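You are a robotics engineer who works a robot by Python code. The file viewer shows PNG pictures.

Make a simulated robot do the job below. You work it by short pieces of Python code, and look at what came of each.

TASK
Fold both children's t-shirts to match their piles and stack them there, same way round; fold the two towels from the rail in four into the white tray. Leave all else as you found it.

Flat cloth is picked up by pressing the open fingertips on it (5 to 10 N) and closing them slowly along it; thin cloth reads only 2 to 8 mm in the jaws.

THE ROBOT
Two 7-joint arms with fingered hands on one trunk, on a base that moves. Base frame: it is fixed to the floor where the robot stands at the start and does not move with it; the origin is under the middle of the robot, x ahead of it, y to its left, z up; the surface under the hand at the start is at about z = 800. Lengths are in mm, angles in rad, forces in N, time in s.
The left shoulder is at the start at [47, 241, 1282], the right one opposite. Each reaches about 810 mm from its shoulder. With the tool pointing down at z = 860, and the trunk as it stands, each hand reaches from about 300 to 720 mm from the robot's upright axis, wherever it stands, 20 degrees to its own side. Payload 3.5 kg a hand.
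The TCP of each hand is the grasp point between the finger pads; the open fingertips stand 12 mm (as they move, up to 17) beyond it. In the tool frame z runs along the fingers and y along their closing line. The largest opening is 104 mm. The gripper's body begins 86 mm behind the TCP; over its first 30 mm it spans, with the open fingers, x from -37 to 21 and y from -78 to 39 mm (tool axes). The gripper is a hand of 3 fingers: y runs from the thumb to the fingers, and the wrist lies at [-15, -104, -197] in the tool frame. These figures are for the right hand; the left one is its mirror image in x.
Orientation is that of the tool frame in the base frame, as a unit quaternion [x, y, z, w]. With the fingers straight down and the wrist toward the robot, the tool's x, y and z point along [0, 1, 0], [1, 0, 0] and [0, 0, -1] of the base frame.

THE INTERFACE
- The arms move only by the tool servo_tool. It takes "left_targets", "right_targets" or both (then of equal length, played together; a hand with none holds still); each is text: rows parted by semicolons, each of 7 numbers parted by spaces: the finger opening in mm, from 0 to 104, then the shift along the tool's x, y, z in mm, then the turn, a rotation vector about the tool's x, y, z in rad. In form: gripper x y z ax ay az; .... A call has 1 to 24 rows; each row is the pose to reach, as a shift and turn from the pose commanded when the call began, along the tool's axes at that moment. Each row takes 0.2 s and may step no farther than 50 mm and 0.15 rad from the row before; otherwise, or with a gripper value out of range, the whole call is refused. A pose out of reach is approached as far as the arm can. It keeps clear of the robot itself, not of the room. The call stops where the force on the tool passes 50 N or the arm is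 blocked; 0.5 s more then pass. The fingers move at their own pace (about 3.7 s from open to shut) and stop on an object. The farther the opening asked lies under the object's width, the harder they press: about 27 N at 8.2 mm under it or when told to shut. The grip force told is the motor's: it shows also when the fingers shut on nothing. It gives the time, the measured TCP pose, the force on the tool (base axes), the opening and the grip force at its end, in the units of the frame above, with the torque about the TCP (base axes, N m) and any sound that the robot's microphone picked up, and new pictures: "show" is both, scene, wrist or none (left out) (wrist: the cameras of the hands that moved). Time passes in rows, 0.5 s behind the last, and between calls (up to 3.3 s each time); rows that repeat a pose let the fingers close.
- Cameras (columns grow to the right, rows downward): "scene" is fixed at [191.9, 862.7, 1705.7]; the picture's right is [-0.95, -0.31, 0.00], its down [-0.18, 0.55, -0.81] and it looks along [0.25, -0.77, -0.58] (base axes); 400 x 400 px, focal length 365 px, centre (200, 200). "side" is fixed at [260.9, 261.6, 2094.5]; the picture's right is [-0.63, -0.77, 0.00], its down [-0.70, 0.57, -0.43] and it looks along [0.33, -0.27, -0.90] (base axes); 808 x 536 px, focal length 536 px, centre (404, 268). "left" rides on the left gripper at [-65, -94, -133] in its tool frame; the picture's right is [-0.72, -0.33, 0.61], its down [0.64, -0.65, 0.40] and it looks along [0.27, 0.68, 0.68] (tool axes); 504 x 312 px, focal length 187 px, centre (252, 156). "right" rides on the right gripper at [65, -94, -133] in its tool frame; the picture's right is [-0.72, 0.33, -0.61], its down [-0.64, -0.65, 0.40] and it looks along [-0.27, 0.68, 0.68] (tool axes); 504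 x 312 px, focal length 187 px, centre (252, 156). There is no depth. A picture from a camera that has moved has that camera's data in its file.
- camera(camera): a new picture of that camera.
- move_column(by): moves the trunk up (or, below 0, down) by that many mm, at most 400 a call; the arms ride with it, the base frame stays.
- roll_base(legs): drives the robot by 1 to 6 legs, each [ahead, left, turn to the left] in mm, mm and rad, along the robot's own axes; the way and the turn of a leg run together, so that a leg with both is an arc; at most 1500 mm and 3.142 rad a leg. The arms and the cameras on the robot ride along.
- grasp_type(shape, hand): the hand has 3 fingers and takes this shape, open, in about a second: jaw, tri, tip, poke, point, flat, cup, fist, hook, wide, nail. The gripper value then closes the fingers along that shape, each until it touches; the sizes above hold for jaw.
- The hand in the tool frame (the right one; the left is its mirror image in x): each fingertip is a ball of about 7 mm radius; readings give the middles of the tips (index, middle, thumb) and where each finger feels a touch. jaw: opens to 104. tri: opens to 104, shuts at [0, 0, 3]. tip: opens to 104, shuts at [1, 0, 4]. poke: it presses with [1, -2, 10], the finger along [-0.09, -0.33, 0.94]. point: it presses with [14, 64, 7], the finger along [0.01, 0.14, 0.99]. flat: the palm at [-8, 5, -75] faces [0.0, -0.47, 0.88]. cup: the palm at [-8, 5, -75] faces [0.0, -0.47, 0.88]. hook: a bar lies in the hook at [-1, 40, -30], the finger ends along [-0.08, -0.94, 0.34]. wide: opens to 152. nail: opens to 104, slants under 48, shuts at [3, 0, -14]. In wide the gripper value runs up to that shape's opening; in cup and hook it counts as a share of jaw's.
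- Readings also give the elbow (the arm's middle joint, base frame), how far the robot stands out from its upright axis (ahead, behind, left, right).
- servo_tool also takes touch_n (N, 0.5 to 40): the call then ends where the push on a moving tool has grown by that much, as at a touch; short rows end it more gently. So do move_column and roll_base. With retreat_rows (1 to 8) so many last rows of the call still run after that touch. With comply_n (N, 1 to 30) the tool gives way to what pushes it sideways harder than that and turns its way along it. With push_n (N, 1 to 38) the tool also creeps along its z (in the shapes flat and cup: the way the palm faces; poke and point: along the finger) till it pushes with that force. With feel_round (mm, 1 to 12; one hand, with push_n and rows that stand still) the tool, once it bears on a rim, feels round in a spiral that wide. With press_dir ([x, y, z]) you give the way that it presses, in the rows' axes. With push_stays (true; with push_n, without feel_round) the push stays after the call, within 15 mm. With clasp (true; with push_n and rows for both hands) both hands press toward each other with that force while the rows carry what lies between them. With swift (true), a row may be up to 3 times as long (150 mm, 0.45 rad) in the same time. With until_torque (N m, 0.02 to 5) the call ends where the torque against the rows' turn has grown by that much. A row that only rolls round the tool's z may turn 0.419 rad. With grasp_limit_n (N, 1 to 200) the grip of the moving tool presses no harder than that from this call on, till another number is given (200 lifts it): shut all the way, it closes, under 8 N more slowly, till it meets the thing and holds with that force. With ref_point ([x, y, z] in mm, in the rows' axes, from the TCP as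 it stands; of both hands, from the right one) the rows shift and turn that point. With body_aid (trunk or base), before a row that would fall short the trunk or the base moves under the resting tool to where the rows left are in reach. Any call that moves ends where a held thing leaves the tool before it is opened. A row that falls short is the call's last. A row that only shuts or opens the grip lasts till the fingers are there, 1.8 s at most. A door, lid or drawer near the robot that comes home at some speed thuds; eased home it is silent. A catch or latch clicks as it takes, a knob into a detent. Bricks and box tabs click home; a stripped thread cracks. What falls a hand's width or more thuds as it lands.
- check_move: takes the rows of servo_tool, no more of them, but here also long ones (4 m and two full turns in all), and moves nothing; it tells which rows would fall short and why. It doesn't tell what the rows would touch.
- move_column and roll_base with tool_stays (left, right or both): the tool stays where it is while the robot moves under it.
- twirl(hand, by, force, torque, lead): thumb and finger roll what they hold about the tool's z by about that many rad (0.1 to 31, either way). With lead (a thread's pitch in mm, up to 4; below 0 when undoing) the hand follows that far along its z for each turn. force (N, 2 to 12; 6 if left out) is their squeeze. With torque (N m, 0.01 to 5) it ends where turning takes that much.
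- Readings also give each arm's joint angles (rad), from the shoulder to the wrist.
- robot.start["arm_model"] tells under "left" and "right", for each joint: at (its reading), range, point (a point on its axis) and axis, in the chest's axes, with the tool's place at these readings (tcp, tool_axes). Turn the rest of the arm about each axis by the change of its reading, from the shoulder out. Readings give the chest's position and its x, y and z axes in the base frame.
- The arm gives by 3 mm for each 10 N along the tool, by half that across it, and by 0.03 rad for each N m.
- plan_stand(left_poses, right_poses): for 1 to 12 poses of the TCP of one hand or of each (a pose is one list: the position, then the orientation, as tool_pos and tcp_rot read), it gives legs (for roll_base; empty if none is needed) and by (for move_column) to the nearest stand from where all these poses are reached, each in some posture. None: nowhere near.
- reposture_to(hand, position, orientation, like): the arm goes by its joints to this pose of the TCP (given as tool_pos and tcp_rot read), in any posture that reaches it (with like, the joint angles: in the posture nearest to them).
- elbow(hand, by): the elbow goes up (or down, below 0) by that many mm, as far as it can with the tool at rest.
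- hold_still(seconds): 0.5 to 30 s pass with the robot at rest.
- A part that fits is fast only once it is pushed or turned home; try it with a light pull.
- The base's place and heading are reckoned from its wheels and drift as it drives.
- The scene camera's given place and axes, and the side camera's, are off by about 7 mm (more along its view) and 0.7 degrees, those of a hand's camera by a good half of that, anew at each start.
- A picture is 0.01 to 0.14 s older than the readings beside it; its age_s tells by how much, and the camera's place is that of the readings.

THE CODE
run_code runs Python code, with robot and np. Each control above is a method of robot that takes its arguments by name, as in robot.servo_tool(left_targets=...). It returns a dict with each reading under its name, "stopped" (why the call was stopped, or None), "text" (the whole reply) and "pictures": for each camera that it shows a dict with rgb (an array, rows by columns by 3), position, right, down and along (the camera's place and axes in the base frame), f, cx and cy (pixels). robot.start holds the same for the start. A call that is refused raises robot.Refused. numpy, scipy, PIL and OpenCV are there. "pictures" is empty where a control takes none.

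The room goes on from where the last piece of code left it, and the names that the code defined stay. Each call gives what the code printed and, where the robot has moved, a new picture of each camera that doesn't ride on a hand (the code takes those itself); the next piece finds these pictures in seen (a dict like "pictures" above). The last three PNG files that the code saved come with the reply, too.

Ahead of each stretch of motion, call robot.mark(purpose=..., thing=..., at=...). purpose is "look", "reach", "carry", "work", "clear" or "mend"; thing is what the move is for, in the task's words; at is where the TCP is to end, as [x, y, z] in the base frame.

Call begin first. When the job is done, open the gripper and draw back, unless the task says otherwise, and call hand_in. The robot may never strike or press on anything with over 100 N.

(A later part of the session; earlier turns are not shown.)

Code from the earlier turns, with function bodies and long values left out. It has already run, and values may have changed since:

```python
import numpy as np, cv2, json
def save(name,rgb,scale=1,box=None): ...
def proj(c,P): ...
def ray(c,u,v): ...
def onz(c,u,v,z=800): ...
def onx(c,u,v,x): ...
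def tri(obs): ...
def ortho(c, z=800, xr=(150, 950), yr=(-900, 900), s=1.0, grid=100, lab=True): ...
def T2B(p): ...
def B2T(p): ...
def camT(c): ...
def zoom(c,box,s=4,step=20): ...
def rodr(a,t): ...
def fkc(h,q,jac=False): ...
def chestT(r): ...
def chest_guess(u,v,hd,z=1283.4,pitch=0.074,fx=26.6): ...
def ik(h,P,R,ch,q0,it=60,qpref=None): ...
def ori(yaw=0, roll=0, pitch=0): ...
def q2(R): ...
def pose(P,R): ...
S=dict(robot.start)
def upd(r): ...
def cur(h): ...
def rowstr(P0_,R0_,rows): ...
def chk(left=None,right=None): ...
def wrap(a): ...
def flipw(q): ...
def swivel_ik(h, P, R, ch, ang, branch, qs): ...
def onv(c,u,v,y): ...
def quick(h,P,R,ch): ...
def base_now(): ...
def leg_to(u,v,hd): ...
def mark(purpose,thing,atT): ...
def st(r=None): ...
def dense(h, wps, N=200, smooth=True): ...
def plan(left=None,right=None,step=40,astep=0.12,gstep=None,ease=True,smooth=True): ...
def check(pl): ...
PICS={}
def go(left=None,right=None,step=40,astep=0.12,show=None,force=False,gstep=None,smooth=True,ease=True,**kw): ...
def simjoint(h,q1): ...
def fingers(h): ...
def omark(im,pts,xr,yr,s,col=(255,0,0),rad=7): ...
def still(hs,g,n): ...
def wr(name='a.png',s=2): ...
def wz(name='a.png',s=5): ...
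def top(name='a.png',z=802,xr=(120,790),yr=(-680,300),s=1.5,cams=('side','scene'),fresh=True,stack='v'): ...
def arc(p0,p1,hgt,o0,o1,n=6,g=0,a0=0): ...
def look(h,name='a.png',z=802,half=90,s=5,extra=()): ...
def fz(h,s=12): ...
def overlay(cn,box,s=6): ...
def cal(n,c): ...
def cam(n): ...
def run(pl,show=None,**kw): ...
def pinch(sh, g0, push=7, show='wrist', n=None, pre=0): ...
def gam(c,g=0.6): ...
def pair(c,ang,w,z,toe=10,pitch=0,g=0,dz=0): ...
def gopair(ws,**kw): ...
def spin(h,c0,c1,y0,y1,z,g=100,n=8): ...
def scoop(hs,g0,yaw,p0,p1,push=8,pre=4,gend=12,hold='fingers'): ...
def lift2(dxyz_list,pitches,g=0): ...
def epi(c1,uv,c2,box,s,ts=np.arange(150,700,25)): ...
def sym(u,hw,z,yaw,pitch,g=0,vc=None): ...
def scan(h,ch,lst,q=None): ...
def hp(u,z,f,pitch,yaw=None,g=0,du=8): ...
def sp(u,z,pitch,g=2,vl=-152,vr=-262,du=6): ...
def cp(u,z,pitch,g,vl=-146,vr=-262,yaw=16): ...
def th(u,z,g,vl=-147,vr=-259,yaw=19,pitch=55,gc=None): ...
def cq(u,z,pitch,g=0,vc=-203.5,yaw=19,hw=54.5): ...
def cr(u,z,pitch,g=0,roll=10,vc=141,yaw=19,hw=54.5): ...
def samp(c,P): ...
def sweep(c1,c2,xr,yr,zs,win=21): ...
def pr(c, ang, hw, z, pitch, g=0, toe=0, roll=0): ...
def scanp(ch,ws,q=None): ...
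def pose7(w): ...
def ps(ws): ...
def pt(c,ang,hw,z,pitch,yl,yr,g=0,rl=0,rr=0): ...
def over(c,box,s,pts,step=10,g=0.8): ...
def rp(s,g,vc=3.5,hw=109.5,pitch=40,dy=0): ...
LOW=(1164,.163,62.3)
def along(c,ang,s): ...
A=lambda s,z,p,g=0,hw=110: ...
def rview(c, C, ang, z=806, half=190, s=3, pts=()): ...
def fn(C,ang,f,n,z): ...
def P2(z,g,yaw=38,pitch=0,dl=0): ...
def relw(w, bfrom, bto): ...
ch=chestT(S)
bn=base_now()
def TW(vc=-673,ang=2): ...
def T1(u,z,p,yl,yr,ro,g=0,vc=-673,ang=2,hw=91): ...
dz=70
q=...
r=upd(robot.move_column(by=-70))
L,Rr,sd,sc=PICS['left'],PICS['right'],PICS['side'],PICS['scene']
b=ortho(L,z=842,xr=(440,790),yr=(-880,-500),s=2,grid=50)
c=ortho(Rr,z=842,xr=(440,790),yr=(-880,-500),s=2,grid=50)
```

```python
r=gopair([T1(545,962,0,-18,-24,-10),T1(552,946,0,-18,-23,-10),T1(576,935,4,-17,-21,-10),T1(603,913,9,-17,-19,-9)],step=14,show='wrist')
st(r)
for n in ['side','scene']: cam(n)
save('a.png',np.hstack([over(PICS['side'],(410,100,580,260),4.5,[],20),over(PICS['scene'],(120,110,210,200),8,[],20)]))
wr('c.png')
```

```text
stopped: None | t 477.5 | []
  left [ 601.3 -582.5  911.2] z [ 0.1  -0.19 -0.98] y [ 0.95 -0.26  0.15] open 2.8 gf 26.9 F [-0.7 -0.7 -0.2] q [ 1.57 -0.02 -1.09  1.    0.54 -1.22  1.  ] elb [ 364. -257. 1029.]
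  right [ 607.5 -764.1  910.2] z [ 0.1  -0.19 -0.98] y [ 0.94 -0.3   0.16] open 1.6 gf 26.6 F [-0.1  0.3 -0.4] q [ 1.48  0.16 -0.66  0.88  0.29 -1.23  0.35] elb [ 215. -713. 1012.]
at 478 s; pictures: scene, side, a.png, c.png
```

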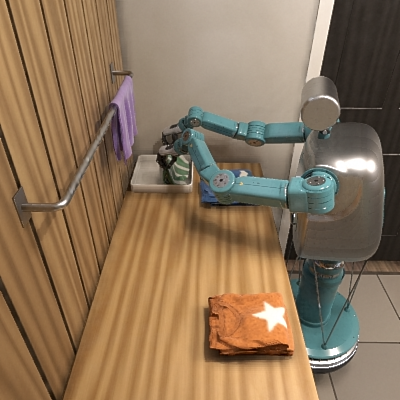

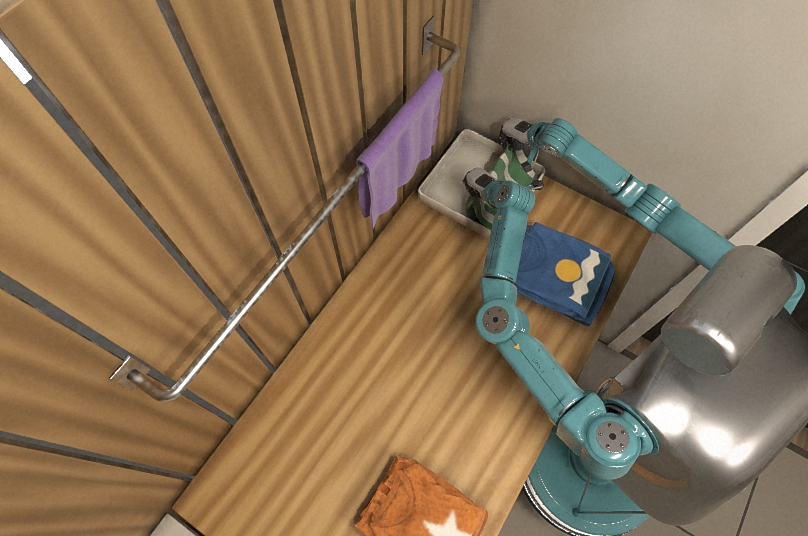

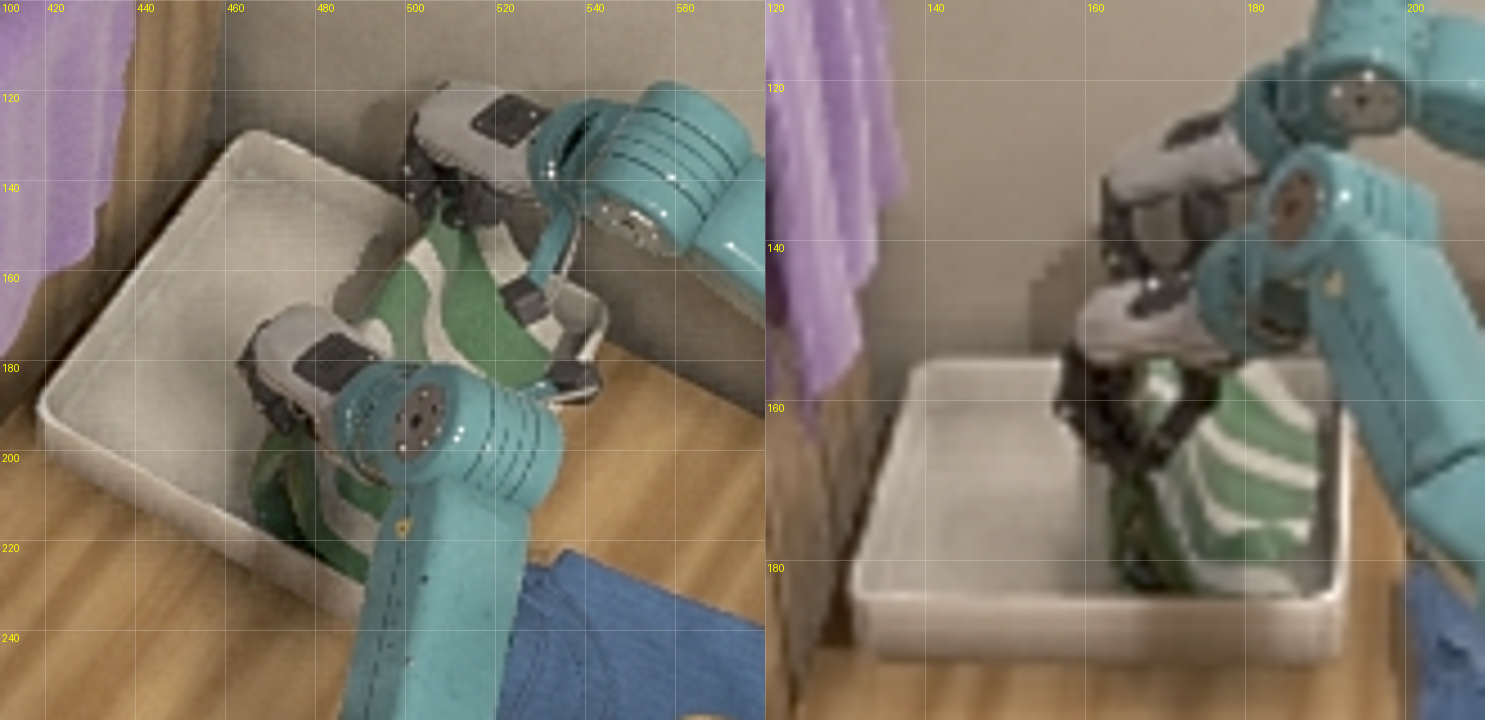

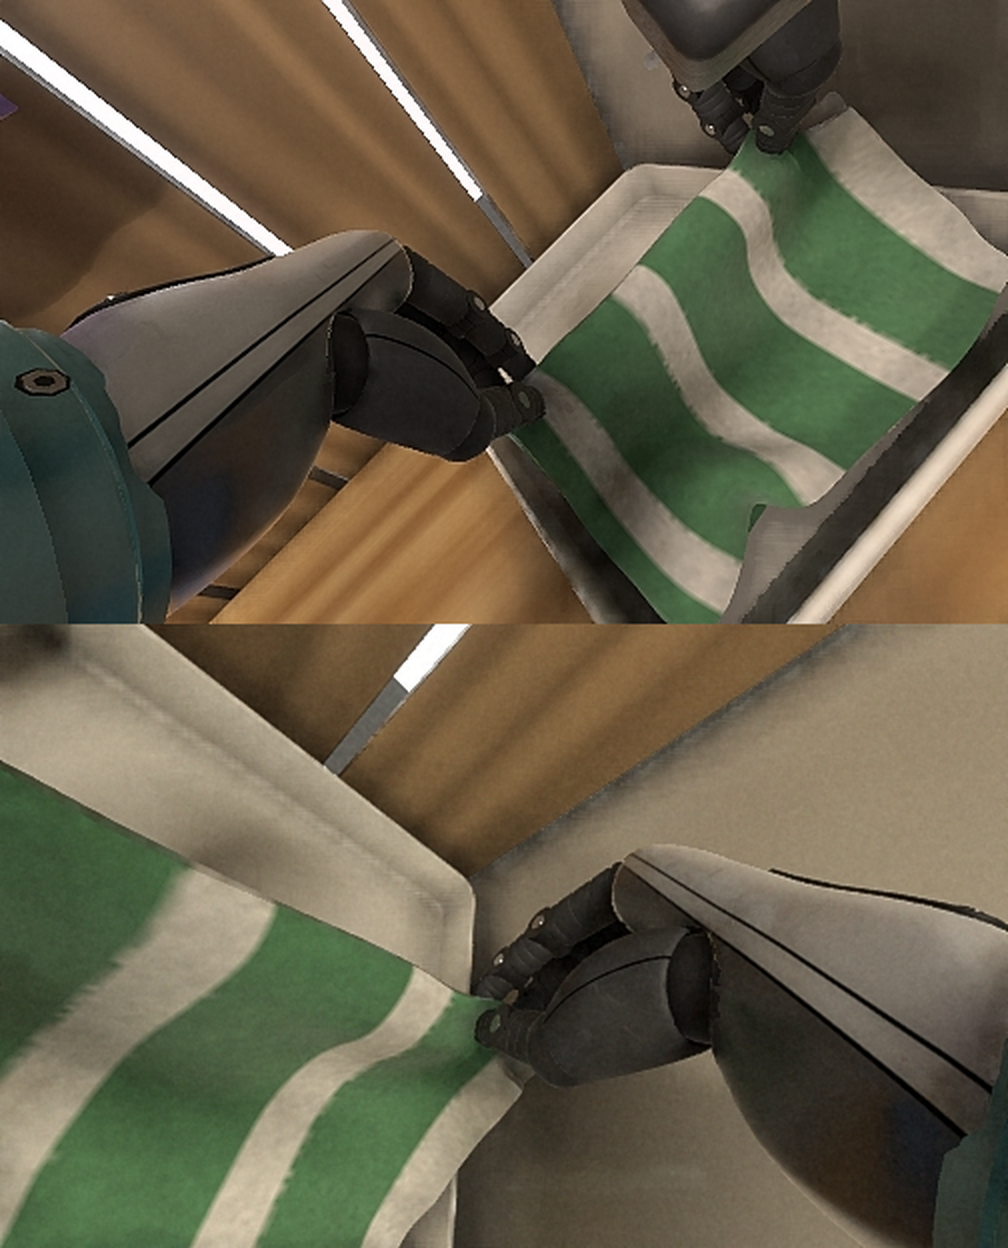

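```python
r=gopair([T1(634,882,15,-18,-17,-8,vc=-670),T1(658,856,20,-20,-16,-7,vc=-669),T1(672,838,22,-20,-15,-6,vc=-668)],step=14,show='wrist')
st(r)
for n in ['side','scene']: cam(n)
save('a.png',np.hstack([over(PICS['side'],(410,100,580,260),4.5,[],20),over(PICS['scene'],(120,110,210,200),8,[],20)]))
wr('c.png')
```

```text
Traceback (most recent call last):
  File "code179", line 1, in <module>
    r=gopair([T1(634,882,15,-18,-17,-8,vc=-670),T1(658,856,20,-20,-16,-7,vc=-669),T1(672,838,22,-20,-15,-6,vc=-668)],step=14,show='wrist')
  File "code43", line 5, in gopair
    def gopair(ws,**kw): return go(left=[w[0] for w in ws],right=[w[1] for w in ws],**kw)
                                ~~^^^^^^^^^^^^^^^^^^^^^^^^^^^^^^^^^^^^^^^^^^^^^^^^^^^^^^^
  File "code10", line 56, in go
    if 'short' in t and not force: raise RuntimeError(t)
                                   ^^^^^^^^^^^^^^^^^^^^^
RuntimeError: right hand would fall short: row 9 (row 9: the arm is stretched; short by 6.0 mm and 0.017 rad; the last pose is in reach with the trunk moved by -100.0 mm; with body_aid the robot looks for a place from which the rows are in reach)
at 478 s; pictures: scene, side
```

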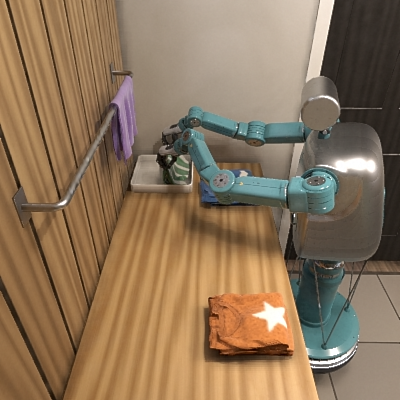

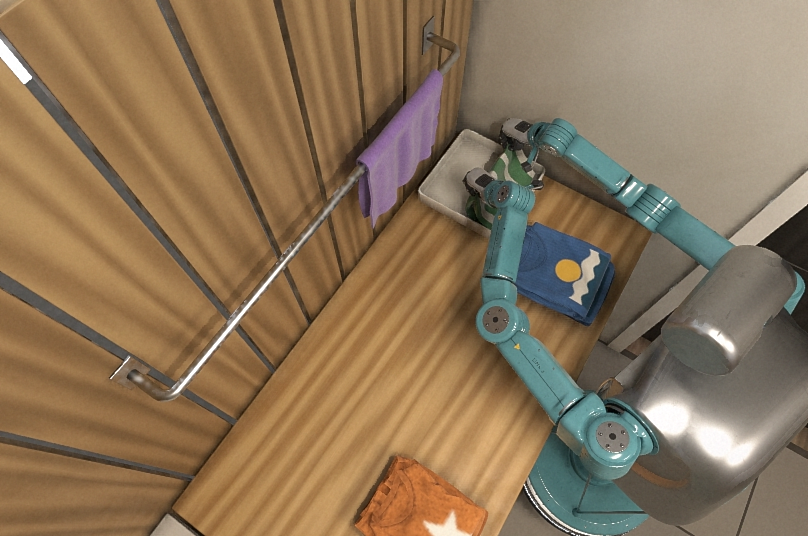

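```python
r=gopair([T1(632,882,15,-18,-17,-8,vc=-670),T1(653,857,20,-20,-16,-7,vc=-669),T1(664,840,24,-20,-15,-6,vc=-668,ang=1.5)],step=14,show='wrist')
st(r)
for n in ['side','scene']: cam(n)
save('a.png',np.hstack([over(PICS['side'],(410,100,580,260),4.5,[],20),over(PICS['scene'],(120,110,210,200),8,[],20)]))
wr('c.png')
```

```text
stopped: None | t 480.2 | []
  left [ 662.3 -577.5  840.2] z [ 0.35 -0.23 -0.91] y [ 0.87 -0.27  0.41] open 2.2 gf 27.3 F [-0.8 -0.7  2.7] q [ 1.44 -0.03 -1.19  0.81  0.19 -0.81  1.13] elb [ 352. -257.  988.]
  right [ 665.7 -758.6  839.9] z [ 0.36 -0.2  -0.91] y [ 0.9 -0.2  0.4] open 1.4 gf 26.8 F [-0.6  0.1  0.4] q [ 1.41  0.07 -0.67  0.56  0.2  -0.61  0.39] elb [ 219. -686.  991.]
at 480 s; pictures: scene, side, a.png, c.png
```

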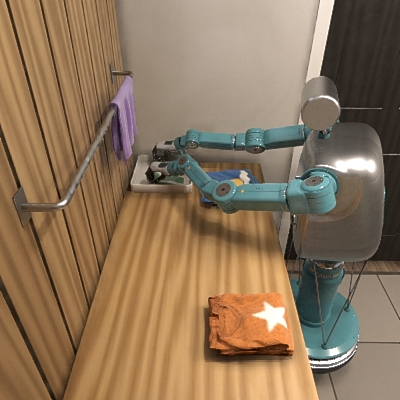

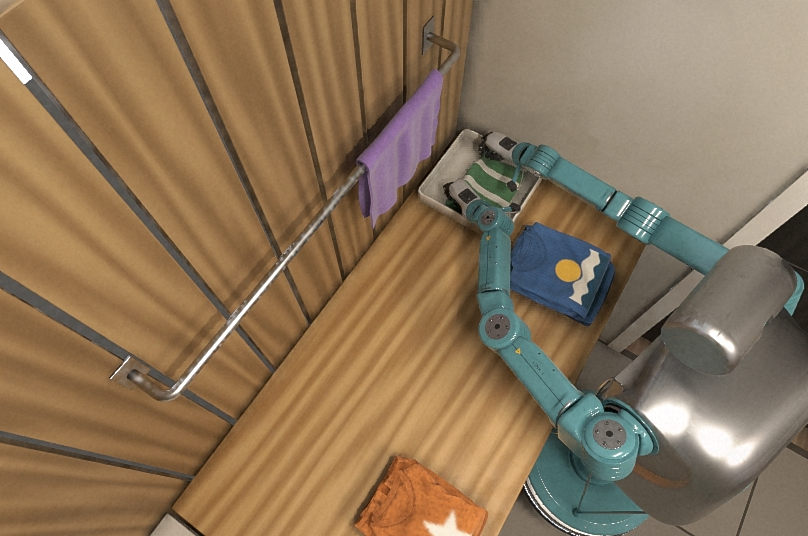

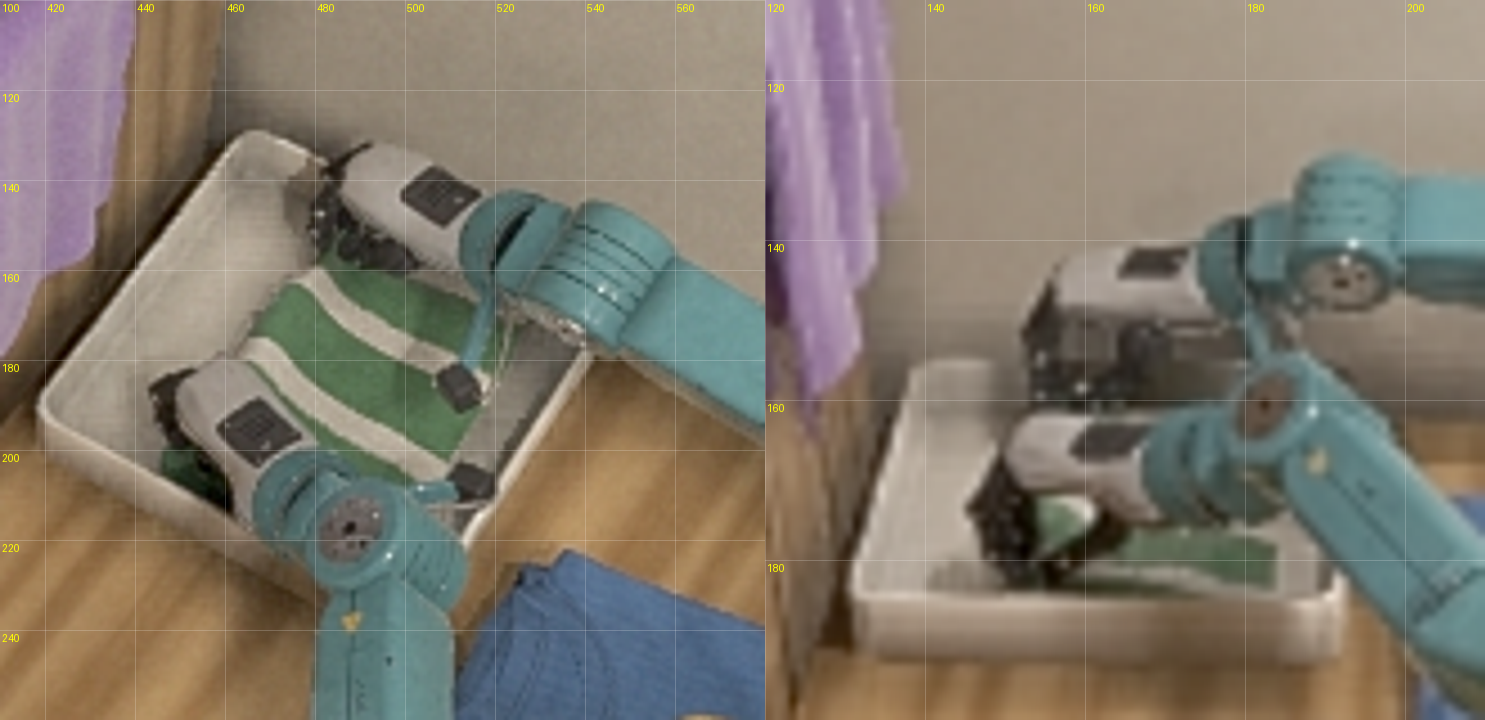

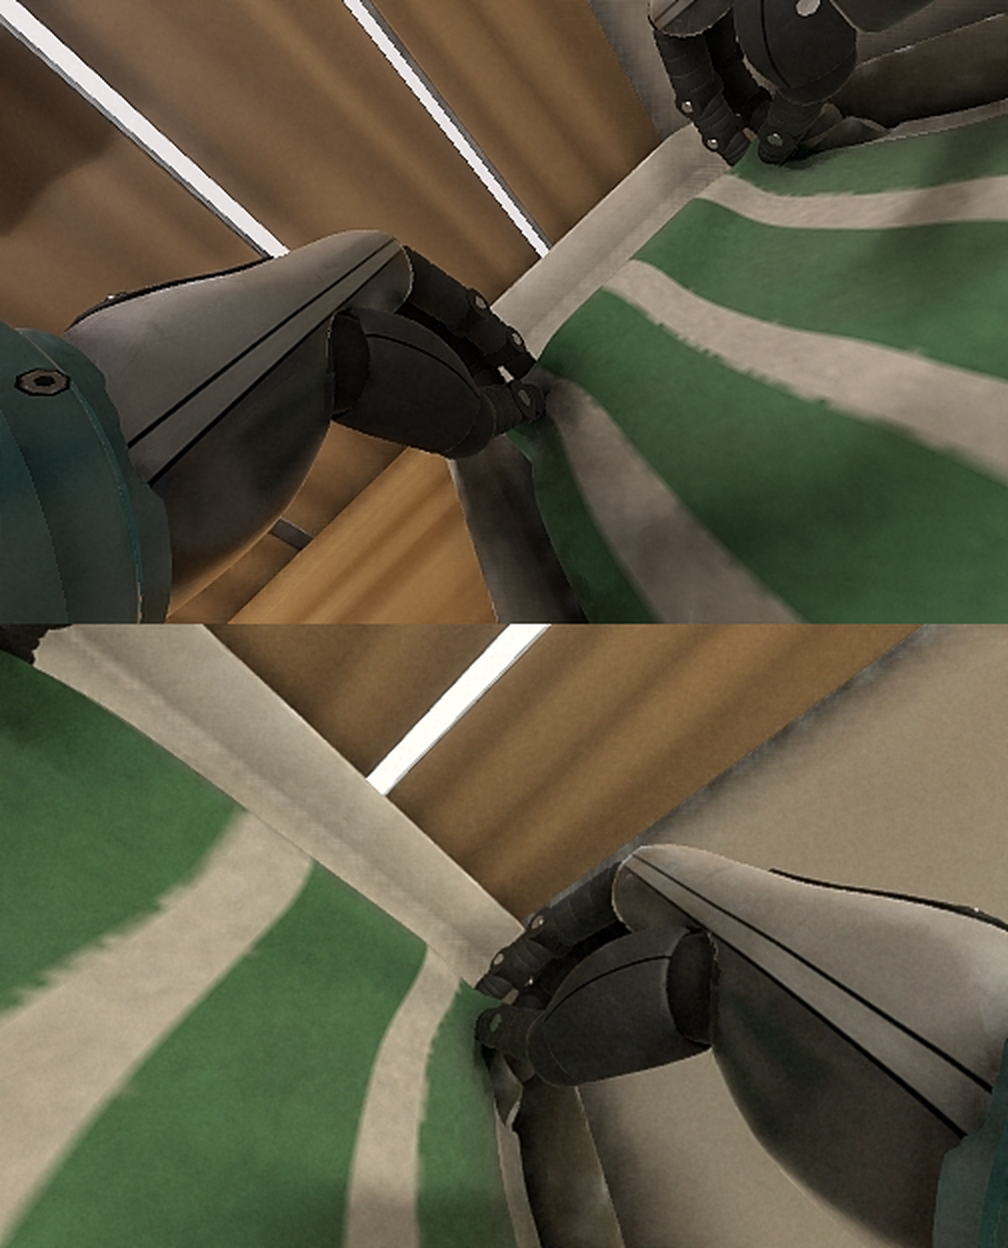

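```python
mark('clear','green towel',[580,-620,1060])
r=gopair([T1(664,846,23,-20,-15,-6,vc=-668,ang=1.5,g=16),T1(663,856,21,-20,-15,-6,vc=-668,ang=1.5,g=30),T1(650,905,16,-19,-16,-6,vc=-666,ang=1.5,g=38),T1(600,1010,14,-18,-17,-4,vc=-635,ang=-2,g=50,hw=100)],step=25,gstep=5.5,show='wrist')
st(r)
for n in ['side','scene']: cam(n)
save('a.png',np.hstack([over(PICS['side'],(410,100,580,260),4.5,[],20),over(PICS['scene'],(120,110,210,200),8,[],20)]))
wr('c.png')
```

```text
stopped: None | t 483.5 | []
  left [ 604.  -533.7 1009.2] z [ 0.21 -0.15 -0.97] y [ 0.93 -0.29  0.25] open 48.8 gf 0.0 F [-0.3 -0.5  0.5] q [ 1.68  0.12 -1.05  1.25  0.56 -1.42  0.94] elb [ 383. -218. 1065.]
  right [ 596.2 -735.4 1009.1] z [ 0.21 -0.14 -0.97] y [ 0.93 -0.26  0.24] open 48.6 gf 0.1 F [-0.4  0.1 -0.4] q [ 1.53  0.19 -0.58  1.11  0.34 -1.4   0.36] elb [ 215. -724. 1031.]
at 483 s; pictures: scene, side, a.png, c.png
```

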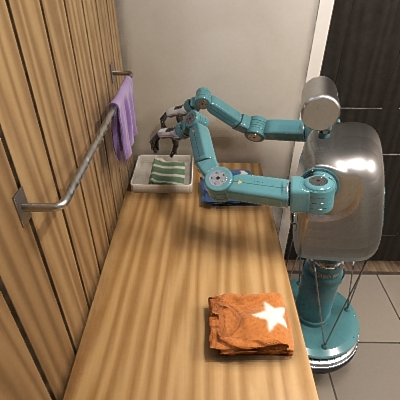

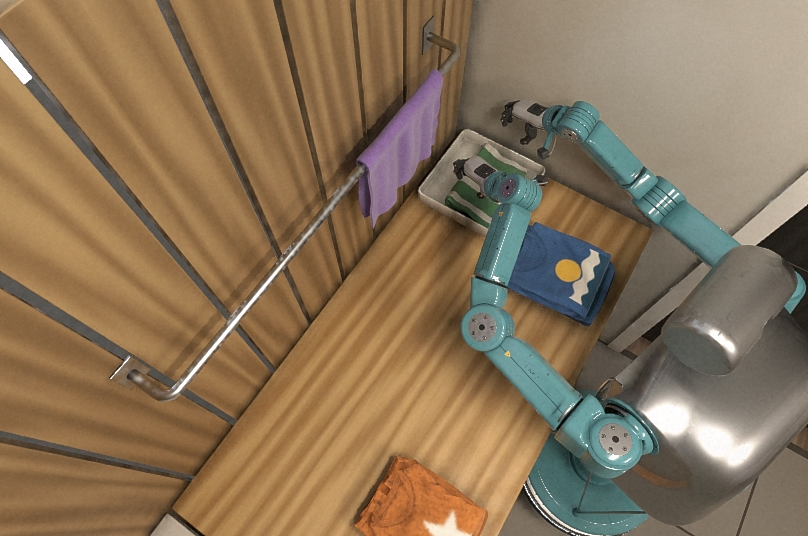

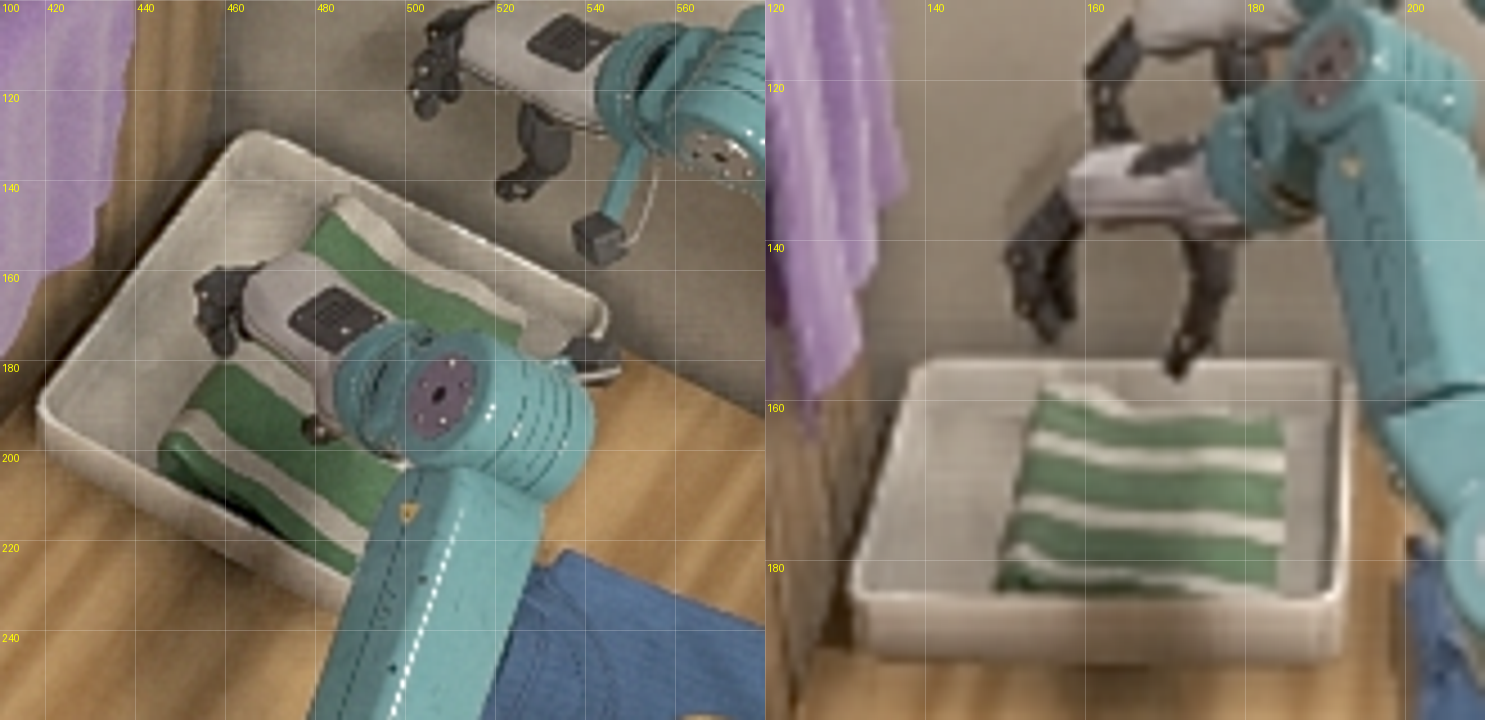

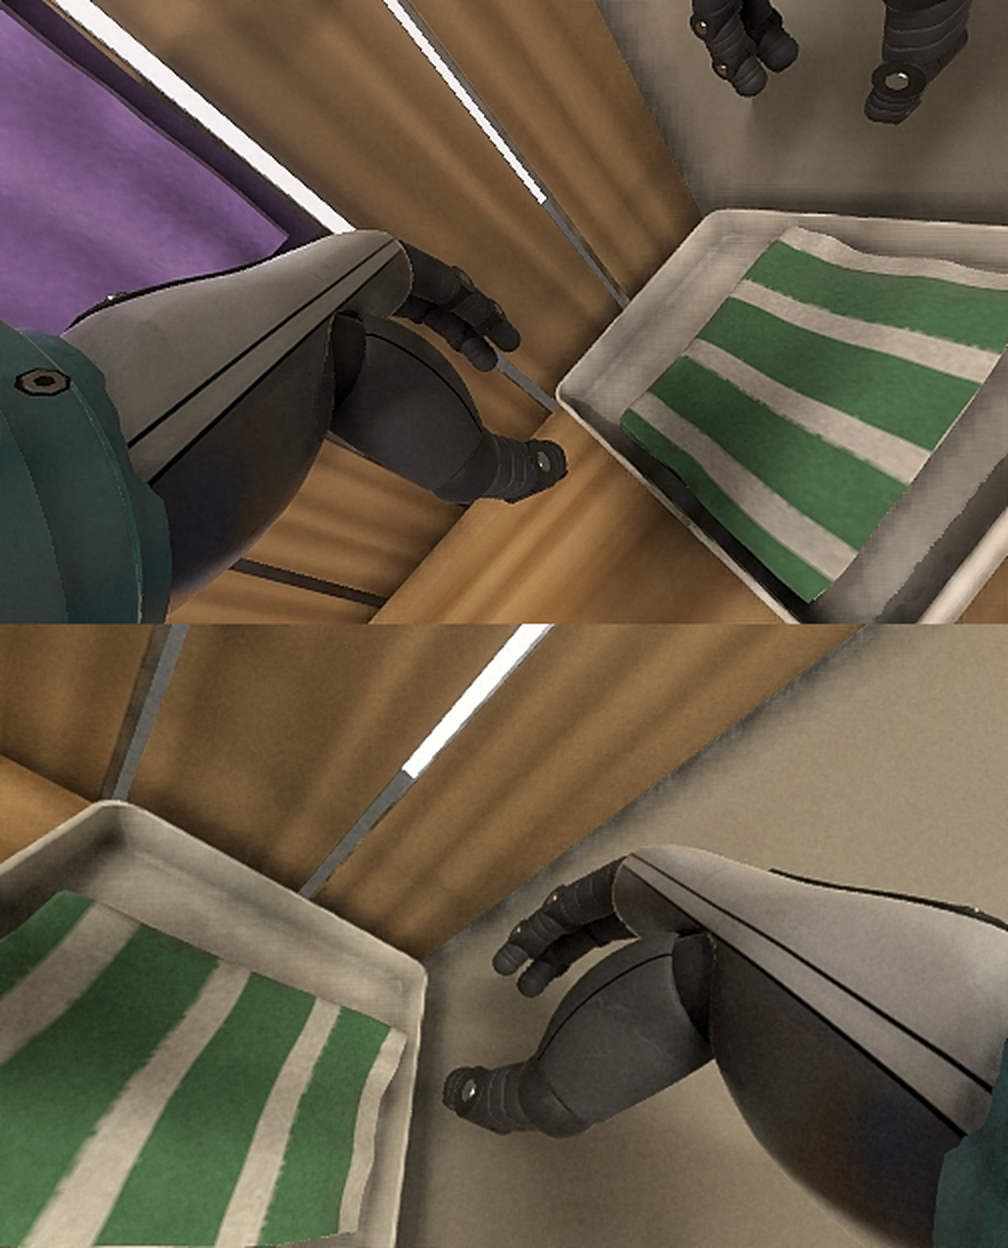

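```python
L,Rr,sd,sc=PICS['left'],PICS['right'],PICS['side'],PICS['scene']
ims=[ortho(c,z=822,xr=(460,790),yr=(-860,-510),s=2.2,grid=50) for c in(sd,sc,L,Rr)]
save('a.png',np.vstack([np.hstack(ims[:2]),np.hstack(ims[2:])]))
print('near edge stripe',tri([(L,490,191),(Rr,101,311)]),tri([(L,467,227),(Rr,53,311)]))
print('fold stripe',tri([(L,347,170),(Rr,125,174)]),tri([(L,367,146),(Rr,158,187)]),tri([(L,397,113),(Rr,202,204)]))
qL=np.array(S['left_joint angles']);qR=np.array(S['right_joint angles'])
bn=base_now();print(bn)
for b in[(-85,-385,1.5),(-85,-360,0)]:
  for cz in [LOW,(1093,.215,83.5)]:
    print(b,cz);scanp(chest_guess(b[0],b[1],np.radians(b[2]),*cz),[pr((650,-400),1.5,108,1375,40),pr((716,-400),1.5,108,1298,40),pr((540,-380),1.5,108,1430,28),pr((505,-370),1.5,108,1410,25)])
```

```text
near edge stripe (array([ 525.9, -694.8,  854.8]), array([0.3, 0.3])) (array([ 529.1, -664.9,  814.4]), array([1.4, 1.4]))
fold stripe (array([ 676.6, -656.8,  841. ]), array([0.3, 0.3])) (array([ 660.6, -698.2,  866.5]), array([0.5, 0.5])) (array([ 664.9, -775.1,  862.5]), array([2.2, 2.2]))
(np.float64(-80.07638625472207), np.float64(-336.736072264889), np.float64(-0.3091592653589793))
(-85, -385, 1.5) (1164, 0.163, 62.3)
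   l [ 647. -292. 1375.] [ 2.12  0.05 -1.02  0.8   0.58 -1.18  0.67] err 0.0 0.0 elb [ 265. -145. 1288.] wr [ 440. -282. 1459.] d 557
   r [ 653. -508. 1375.] [ 1.97  0.13 -0.66  0.95  0.39 -1.27  0.46] err 0.0 0.0 elb [ 292. -637. 1252.] wr [ 446. -528. 1459.] d 543
   l [ 713. -292. 1298.] [ 2.04 -0.08 -1.08  0.46  0.57 -0.87  0.64] err 0.0 0.0 elb [ 273. -183. 1262.] wr [ 506. -282. 1382.] d 578
   r [ 719. -508. 1298.] [ 1.9   0.1  -0.78  0.72  0.41 -0.98  0.48] err 0.0 0.0 elb [ 298. -625. 1230.] wr [ 512. -528. 1382.] d 563
   l [ 537. -272. 1430.] [ 2.36  0.14 -1.07  0.89  0.92 -1.55  0.63] err 0.0 0.0 elb [ 227. -119. 1349.] wr [ 352. -262. 1555.] d 548
   r [ 543. -488. 1430.] [ 2.29  0.16 -0.91  0.94  0.8  -1.61  0.57] err 0.0 0.0 elb [ 250. -643. 1335.] wr [ 358. -508. 1555.] d 543
   l [ 502. -262. 1410.] [ 2.4   0.28 -1.21  1.14  1.11 -1.61  0.77] err 0.0 0.0 elb [ 215.  -78. 1353.] wr [ 324. -252. 1545.] d 520
   r [ 508. -478. 1410.] [ 2.38  0.27 -1.15  1.14  1.07 -1.64  0.76] err 0.0 0.0 elb [ 236. -674. 1348.] wr [ 330. -498. 1545.] d 520
(-85, -385, 1.5) (1093, 0.215, 83.5)
   l [ 647. -292. 1375.] [ 2.44 -0.19 -0.9   0.2   0.66 -1.05  0.4 ] err 0.3 0.001 elb [ 234. -215. 1281.] wr [ 440. -282. 1459.] d 583
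   r [ 653. -508. 1375.] [ 2.25  0.02 -0.61  0.63  0.41 -1.25  0.34] err 0.0 0.0 elb [ 283. -607. 1246.] wr [ 446. -528. 1459.] d 569
   l [ 713. -292. 1298.] [ 2.31 -0.25 -1.11  0.05  0.81 -0.81  0.41] err 10.9 0.01 elb [ 256. -234. 1242.] wr [ 499. -281. 1373.] d 581
   r [ 719. -508. 1298.] [ 2.15  0.01 -0.71  0.48  0.45 -0.99  0.36] err 0.0 0.0 elb [ 298. -599. 1217.] wr [ 512. -528. 1382.] d 577
   l [ 537. -272. 1430.] [ 2.71 -0.19 -0.97  0.07  0.91 -1.4   0.26] err 7.2 0.009 elb [ 176. -219. 1331.] wr [ 348. -261. 1548.] d 582
   r [ 543. -488. 1430.] [ 2.66 -0.12 -0.67  0.2   0.62 -1.46  0.25] err 1.5 0.004 elb [ 197. -563. 1330.] wr [ 357. -508. 1553.] d 583
   l [ 502. -262. 1410.] [ 2.72  0.06  0.67  0.03  2.54 -2.01 -3.  ] err 450.0 2.825 elb [ 172. -103. 1343.] wr [ 351.  -95. 1558.] d 581
   r [ 508. -478. 1410.] [ 2.54  0.05 -0.87  0.72  0.84 -1.72  0.49] err 0.0 0.0 elb [ 233. -612. 1308.] wr [ 330. -498. 1545.] d 563
(-85, -360, 0) (1164, 0.163, 62.3)
   l [ 647. -292. 1375.] [ 2.13  0.02 -1.03  0.78  0.56 -1.2   0.7 ] err 0.0 0.0 elb [ 270. -137. 1291.] wr [ 440. -282. 1459.] d 558
   r [ 653. -508. 1375.] [ 1.96  0.14 -0.64  0.93  0.41 -1.25  0.41] err 0.0 0.0 elb [ 285. -625. 1252.] wr [ 446. -528. 1459.] d 544
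   l [ 713. -292. 1298.] [ 2.04 -0.1  -1.1   0.45  0.55 -0.89  0.68] err 0.0 0.0 elb [ 277. -174. 1264.] wr [ 506. -282. 1382.] d 578
   r [ 719. -508. 1298.] [ 1.9   0.1  -0.75  0.69  0.44 -0.95  0.43] err 0.0 0.0 elb [ 292. -611. 1231.] wr [ 512. -528. 1382.] d 566
   l [ 537. -272. 1430.] [ 2.37  0.11 -1.08  0.88  0.91 -1.56  0.66] err 0.0 0.0 elb [ 232. -111. 1352.] wr [ 352. -262. 1555.] d 549
   r [ 543. -488. 1430.] [ 2.28  0.18 -0.89  0.94  0.81 -1.6   0.53] err 0.0 0.0 elb [ 245. -633. 1332.] wr [ 358. -508. 1555.] d 543
   l [ 502. -262. 1410.] [ 2.42  0.25 -1.23  1.13  1.11 -1.62  0.81] err 0.0 0.0 elb [ 222.  -70. 1358.] wr [ 324. -252. 1545.] d 521
   r [ 508. -478. 1410.] [ 2.36  0.3  -1.13  1.15  1.07 -1.63  0.72] err 0.0 0.0 elb [ 230. -665. 1344.] wr [ 330. -498. 1545.] d 519
(-85, -360, 0) (1093, 0.215, 83.5)
   l [ 647. -292. 1375.] [ 2.45 -0.21 -0.91  0.2   0.63 -1.06  0.44] err 1.1 0.002 elb [ 237. -204. 1281.] wr [ 439. -282. 1458.] d 583
   r [ 653. -508. 1375.] [ 2.26  0.03 -0.59  0.61  0.44 -1.22  0.29] err 0.0 0.0 elb [ 277. -595. 1247.] wr [ 446. -528. 1459.] d 571
   l [ 713. -292. 1298.] [ 2.31 -0.27 -1.11  0.04  0.76 -0.82  0.45] err 11.5 0.011 elb [ 258. -223. 1242.] wr [ 499. -281. 1372.] d 581
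   r [ 719. -508. 1298.] [ 2.16 -0.   -0.67  0.42  0.48 -0.95  0.29] err 0.0 0.0 elb [ 290. -582. 1221.] wr [ 512. -528. 1382.] d 579
   l [ 537. -272. 1430.] [ 2.72 -0.23 -0.95  0.03  0.86 -1.4   0.28] err 9.3 0.012 elb [ 175. -211. 1331.] wr [ 347. -260. 1546.] d 581
   r [ 543. -488. 1430.] [ 2.65 -0.1  -0.65  0.2   0.63 -1.46  0.21] err 1.3 0.003 elb [ 194. -552. 1330.] wr [ 357. -508. 1554.] d 583
   l [ 502. -262. 1410.] [ 2.62  0.04  0.76  0.33  2.58 -1.93 -2.91] err 477.5 2.76 elb [ 205.  -88. 1325.] wr [ 353.  -32. 1556.] d 582
   r [ 508. -478. 1410.] [ 2.52  0.08 -0.85  0.73  0.84 -1.71  0.45] err 0.0 0.0 elb [ 229. -603. 1306.] wr [ 330. -498. 1545.] d 562
at 483 s; pictures: a.png
```

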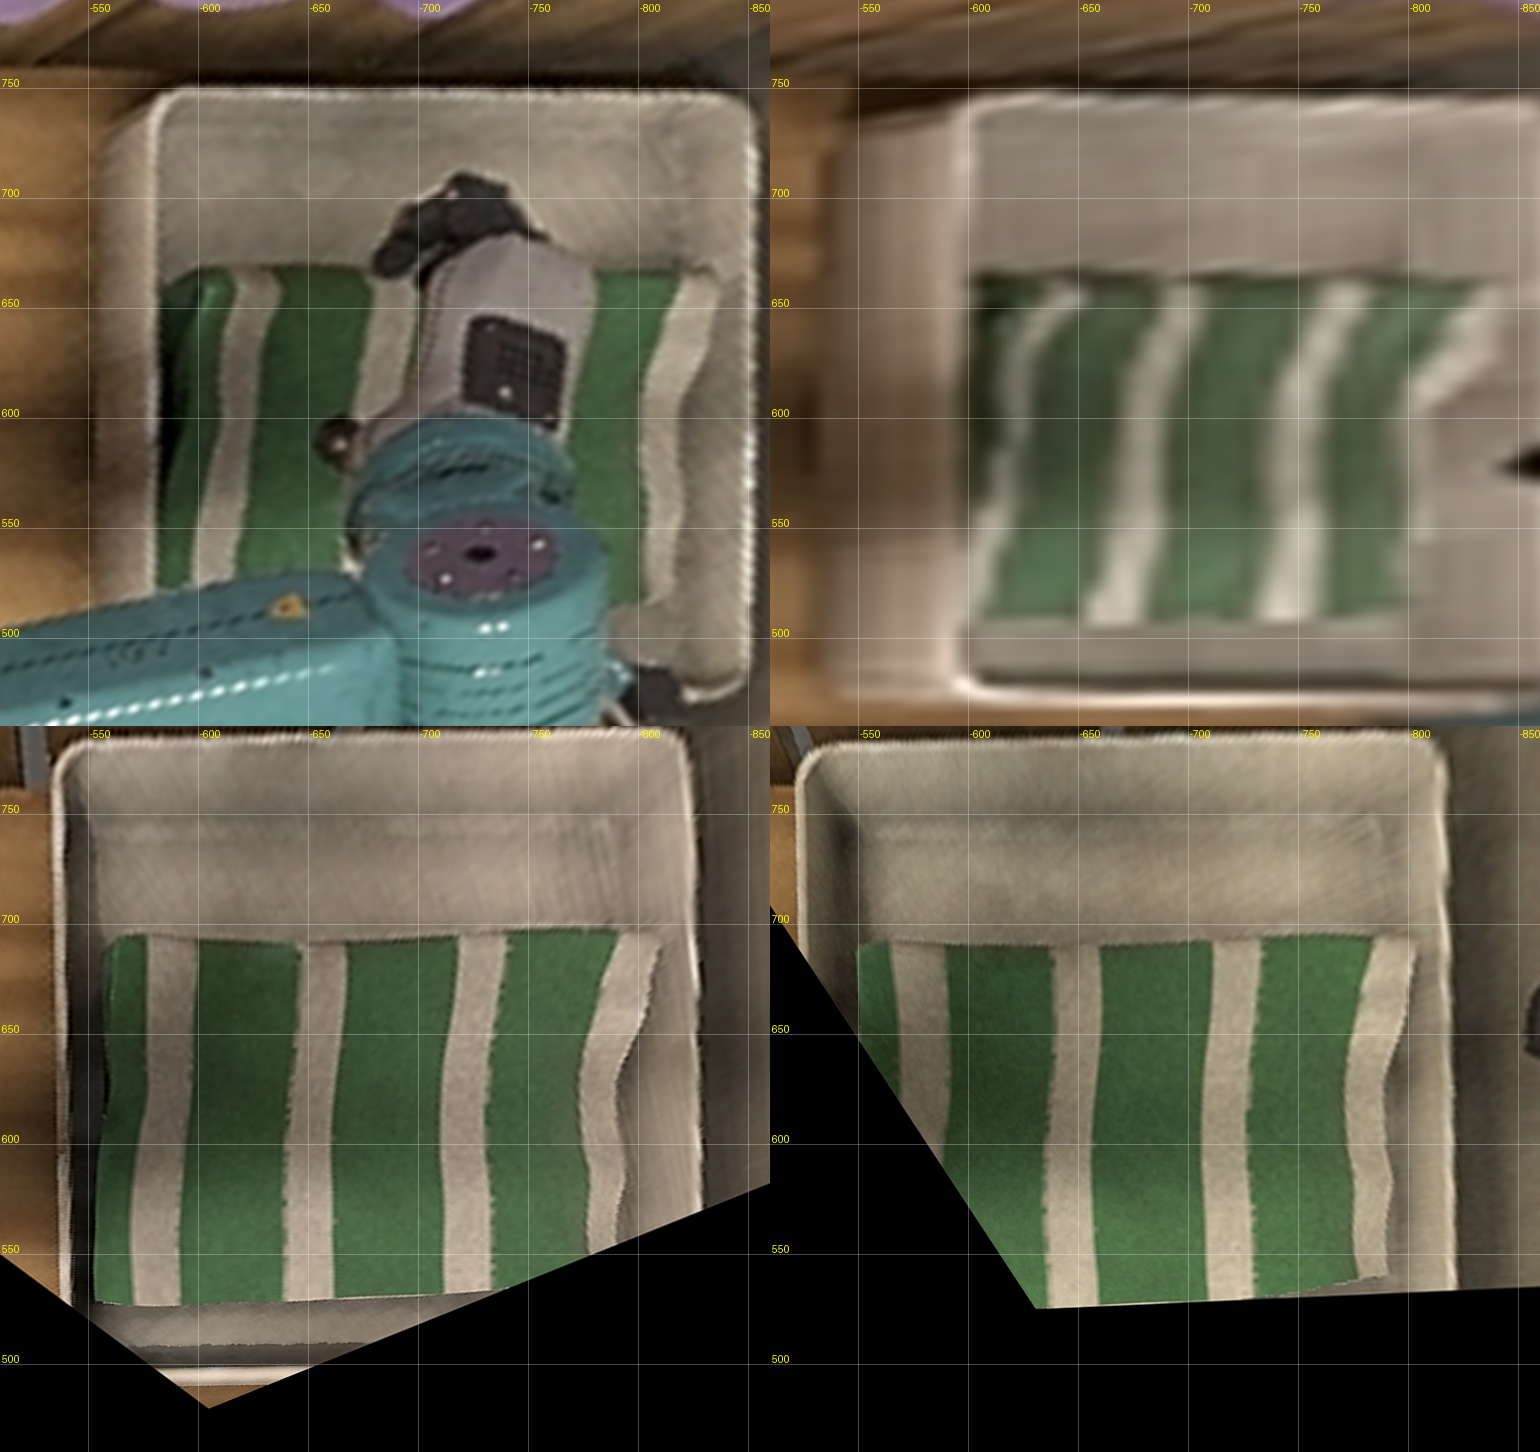

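```python
X,Y,Z,Cc=sweep(L,Rr,(520,700),(-800,-560),np.arange(795,870,1.),win=13)
cols=[np.argmin(abs(Y[0]-v)) for v in(-590,-638,-658,-710,-730,-775)]
print('   ',Y[0,cols].astype(int))
for i in range(2,180,8): print(int(X[i,0]),' '.join(('%4d'%z if c>.7 else '   .') for z,c in zip(Z[i,cols],Cc[i,cols])))
save('a.png',zoom(gam(L,.5),(290,180,450,312),8,20))
```

```text
[-590 -638 -658 -710 -730 -775]
698  836  824  798  831  833  832
690  839  834  802  857  842  869
682  849    .    .  867  852  869
674  854  846  846  847  853  844
666  855  848  846  846  852  841
658  855  849  846  844  842  840
650  847  844  843  842  840  837
642  844  842  841  841  839  836
634  843  840  839  839  837  832
626  842  839  838  837  837  829
618  841  838  838  836  837  830
610  840  838  838  836  837  830
602  840  838  838  837  836  831
594  842  838  838  838  836  833
586  841  839  838  838  838  833
578    .  838  839  838  838  832
570    .  839  839  839  841  830
562    .  838  838  837  843  829
554    .  837  836  836  845  830
546    .  835  835  835  845    .
538    .  832  833  833  836    .
530    .  829  834  849    .    .
522    .    .    .    .    .    .
at 483 s; pictures: a.png
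```

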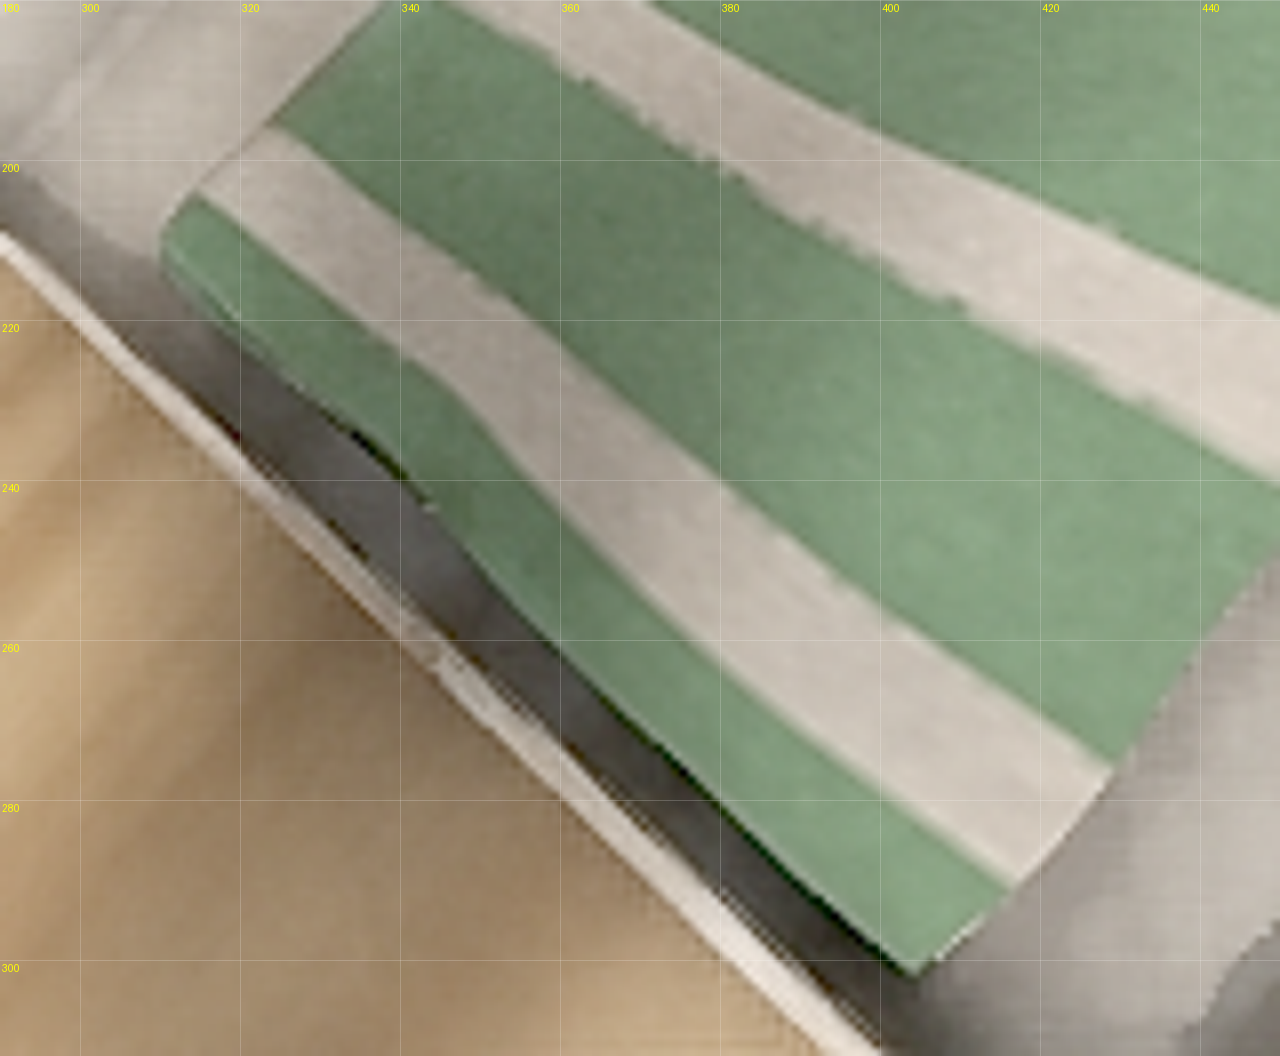

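```python
ch=chestT(S)
def M(du,z,g,p=4,yaw=-11): return (g,[554+du,-581,z],ori(yaw,0,p)),(g,[560+du,-756,z],ori(yaw,0,p))
scanp(ch,[M(0,900,33),M(0,826,33),M(16,822,0),M(55,865,0,p=12),M(50,835,0,p=15)])
print(check(plan(left=[M(5,900,36)[0],M(0,828,33)[0]],right=[M(5,900,36)[1],M(0,828,33)[1]])))
for px in[(404,301),(416,291),(430,276),(455,241),(467,227),(490,191)]: print(px,onz(L,*px,815).round(1))
for px in[(169,305),(179,305),(120,311),(140,309)]: print(px,onz(Rr,*px,815).round(1))
```

```text
l [ 554 -581  900] [ 1.68 -0.08 -1.32  1.01  0.66 -1.43  1.18] err 0.0 0.0 elb [ 358. -278. 1056.] wr [ 441. -544. 1089.] d 535
   r [ 560 -756  900] [ 1.38  0.34 -0.65  1.15  0.61 -1.32  0.3 ] err 0.0 0.0 elb [ 180. -760.  989.] wr [ 441. -748. 1089.] d 518
   l [ 554 -581  826] [ 1.57 -0.09 -1.41  0.97  0.6  -1.31  1.24] err 0.0 0.0 elb [ 352. -278. 1022.] wr [ 441. -544. 1015.] d 540
   r [ 560 -756  826] [ 1.29  0.37 -0.74  1.11  0.61 -1.15  0.34] err 0.0 0.0 elb [ 167. -761.  963.] wr [ 441. -748. 1015.] d 523
   l [ 570 -581  822] [ 1.57 -0.12 -1.4   0.86  0.61 -1.25  1.19] err 0.0 0.0 elb [ 348. -286. 1023.] wr [ 457. -544. 1011.] d 551
   r [ 576 -756  822] [ 1.35  0.33 -0.81  0.98  0.65 -1.08  0.32] err 0.0 0.0 elb [ 180. -753.  976.] wr [ 457. -748. 1011.] d 539
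   l [ 609 -581  865] [ 1.62 -0.11 -1.39  0.82  0.52 -1.19  1.18] err 0.0 0.0 elb [ 351. -286. 1038.] wr [ 471. -539. 1036.] d 555
   r [ 615 -756  865] [ 1.43  0.29 -0.84  0.89  0.64 -0.95  0.33] err 0.0 0.0 elb [ 194. -744.  998.] wr [ 472. -743. 1036.] d 548
   l [ 604 -581  835] [ 1.53 -0.1  -1.39  0.88  0.38 -1.17  1.26] err 0.0 0.0 elb [ 349. -280. 1013.] wr [ 458. -537.  998.] d 549
   r [ 610 -756  835] [ 1.35  0.34 -0.87  0.97  0.58 -0.86  0.41] err 0.0 0.0 elb [ 179. -753.  975.] wr [ 458. -742.  998.] d 540
every row is in reach
(404, 301) [ 530.5 -553.9  815. ]
(416, 291) [ 528.5 -571.   815. ]
(430, 276) [ 527.7 -593.8  815. ]
(455, 241) [ 530.3 -642.9  815. ]
(467, 227) [ 530.2 -664.2  815. ]
(490, 191) [ 534.7 -716.5  815. ]
(169, 305) [ 539.4 -781.4  815. ]
(179, 305) [ 540.3 -796.   815. ]
(120, 311) [ 530.5 -724.2  815. ]
(140, 309) [ 533.4 -745.5  815. ]
at 483 s; pictures: scene, side
```

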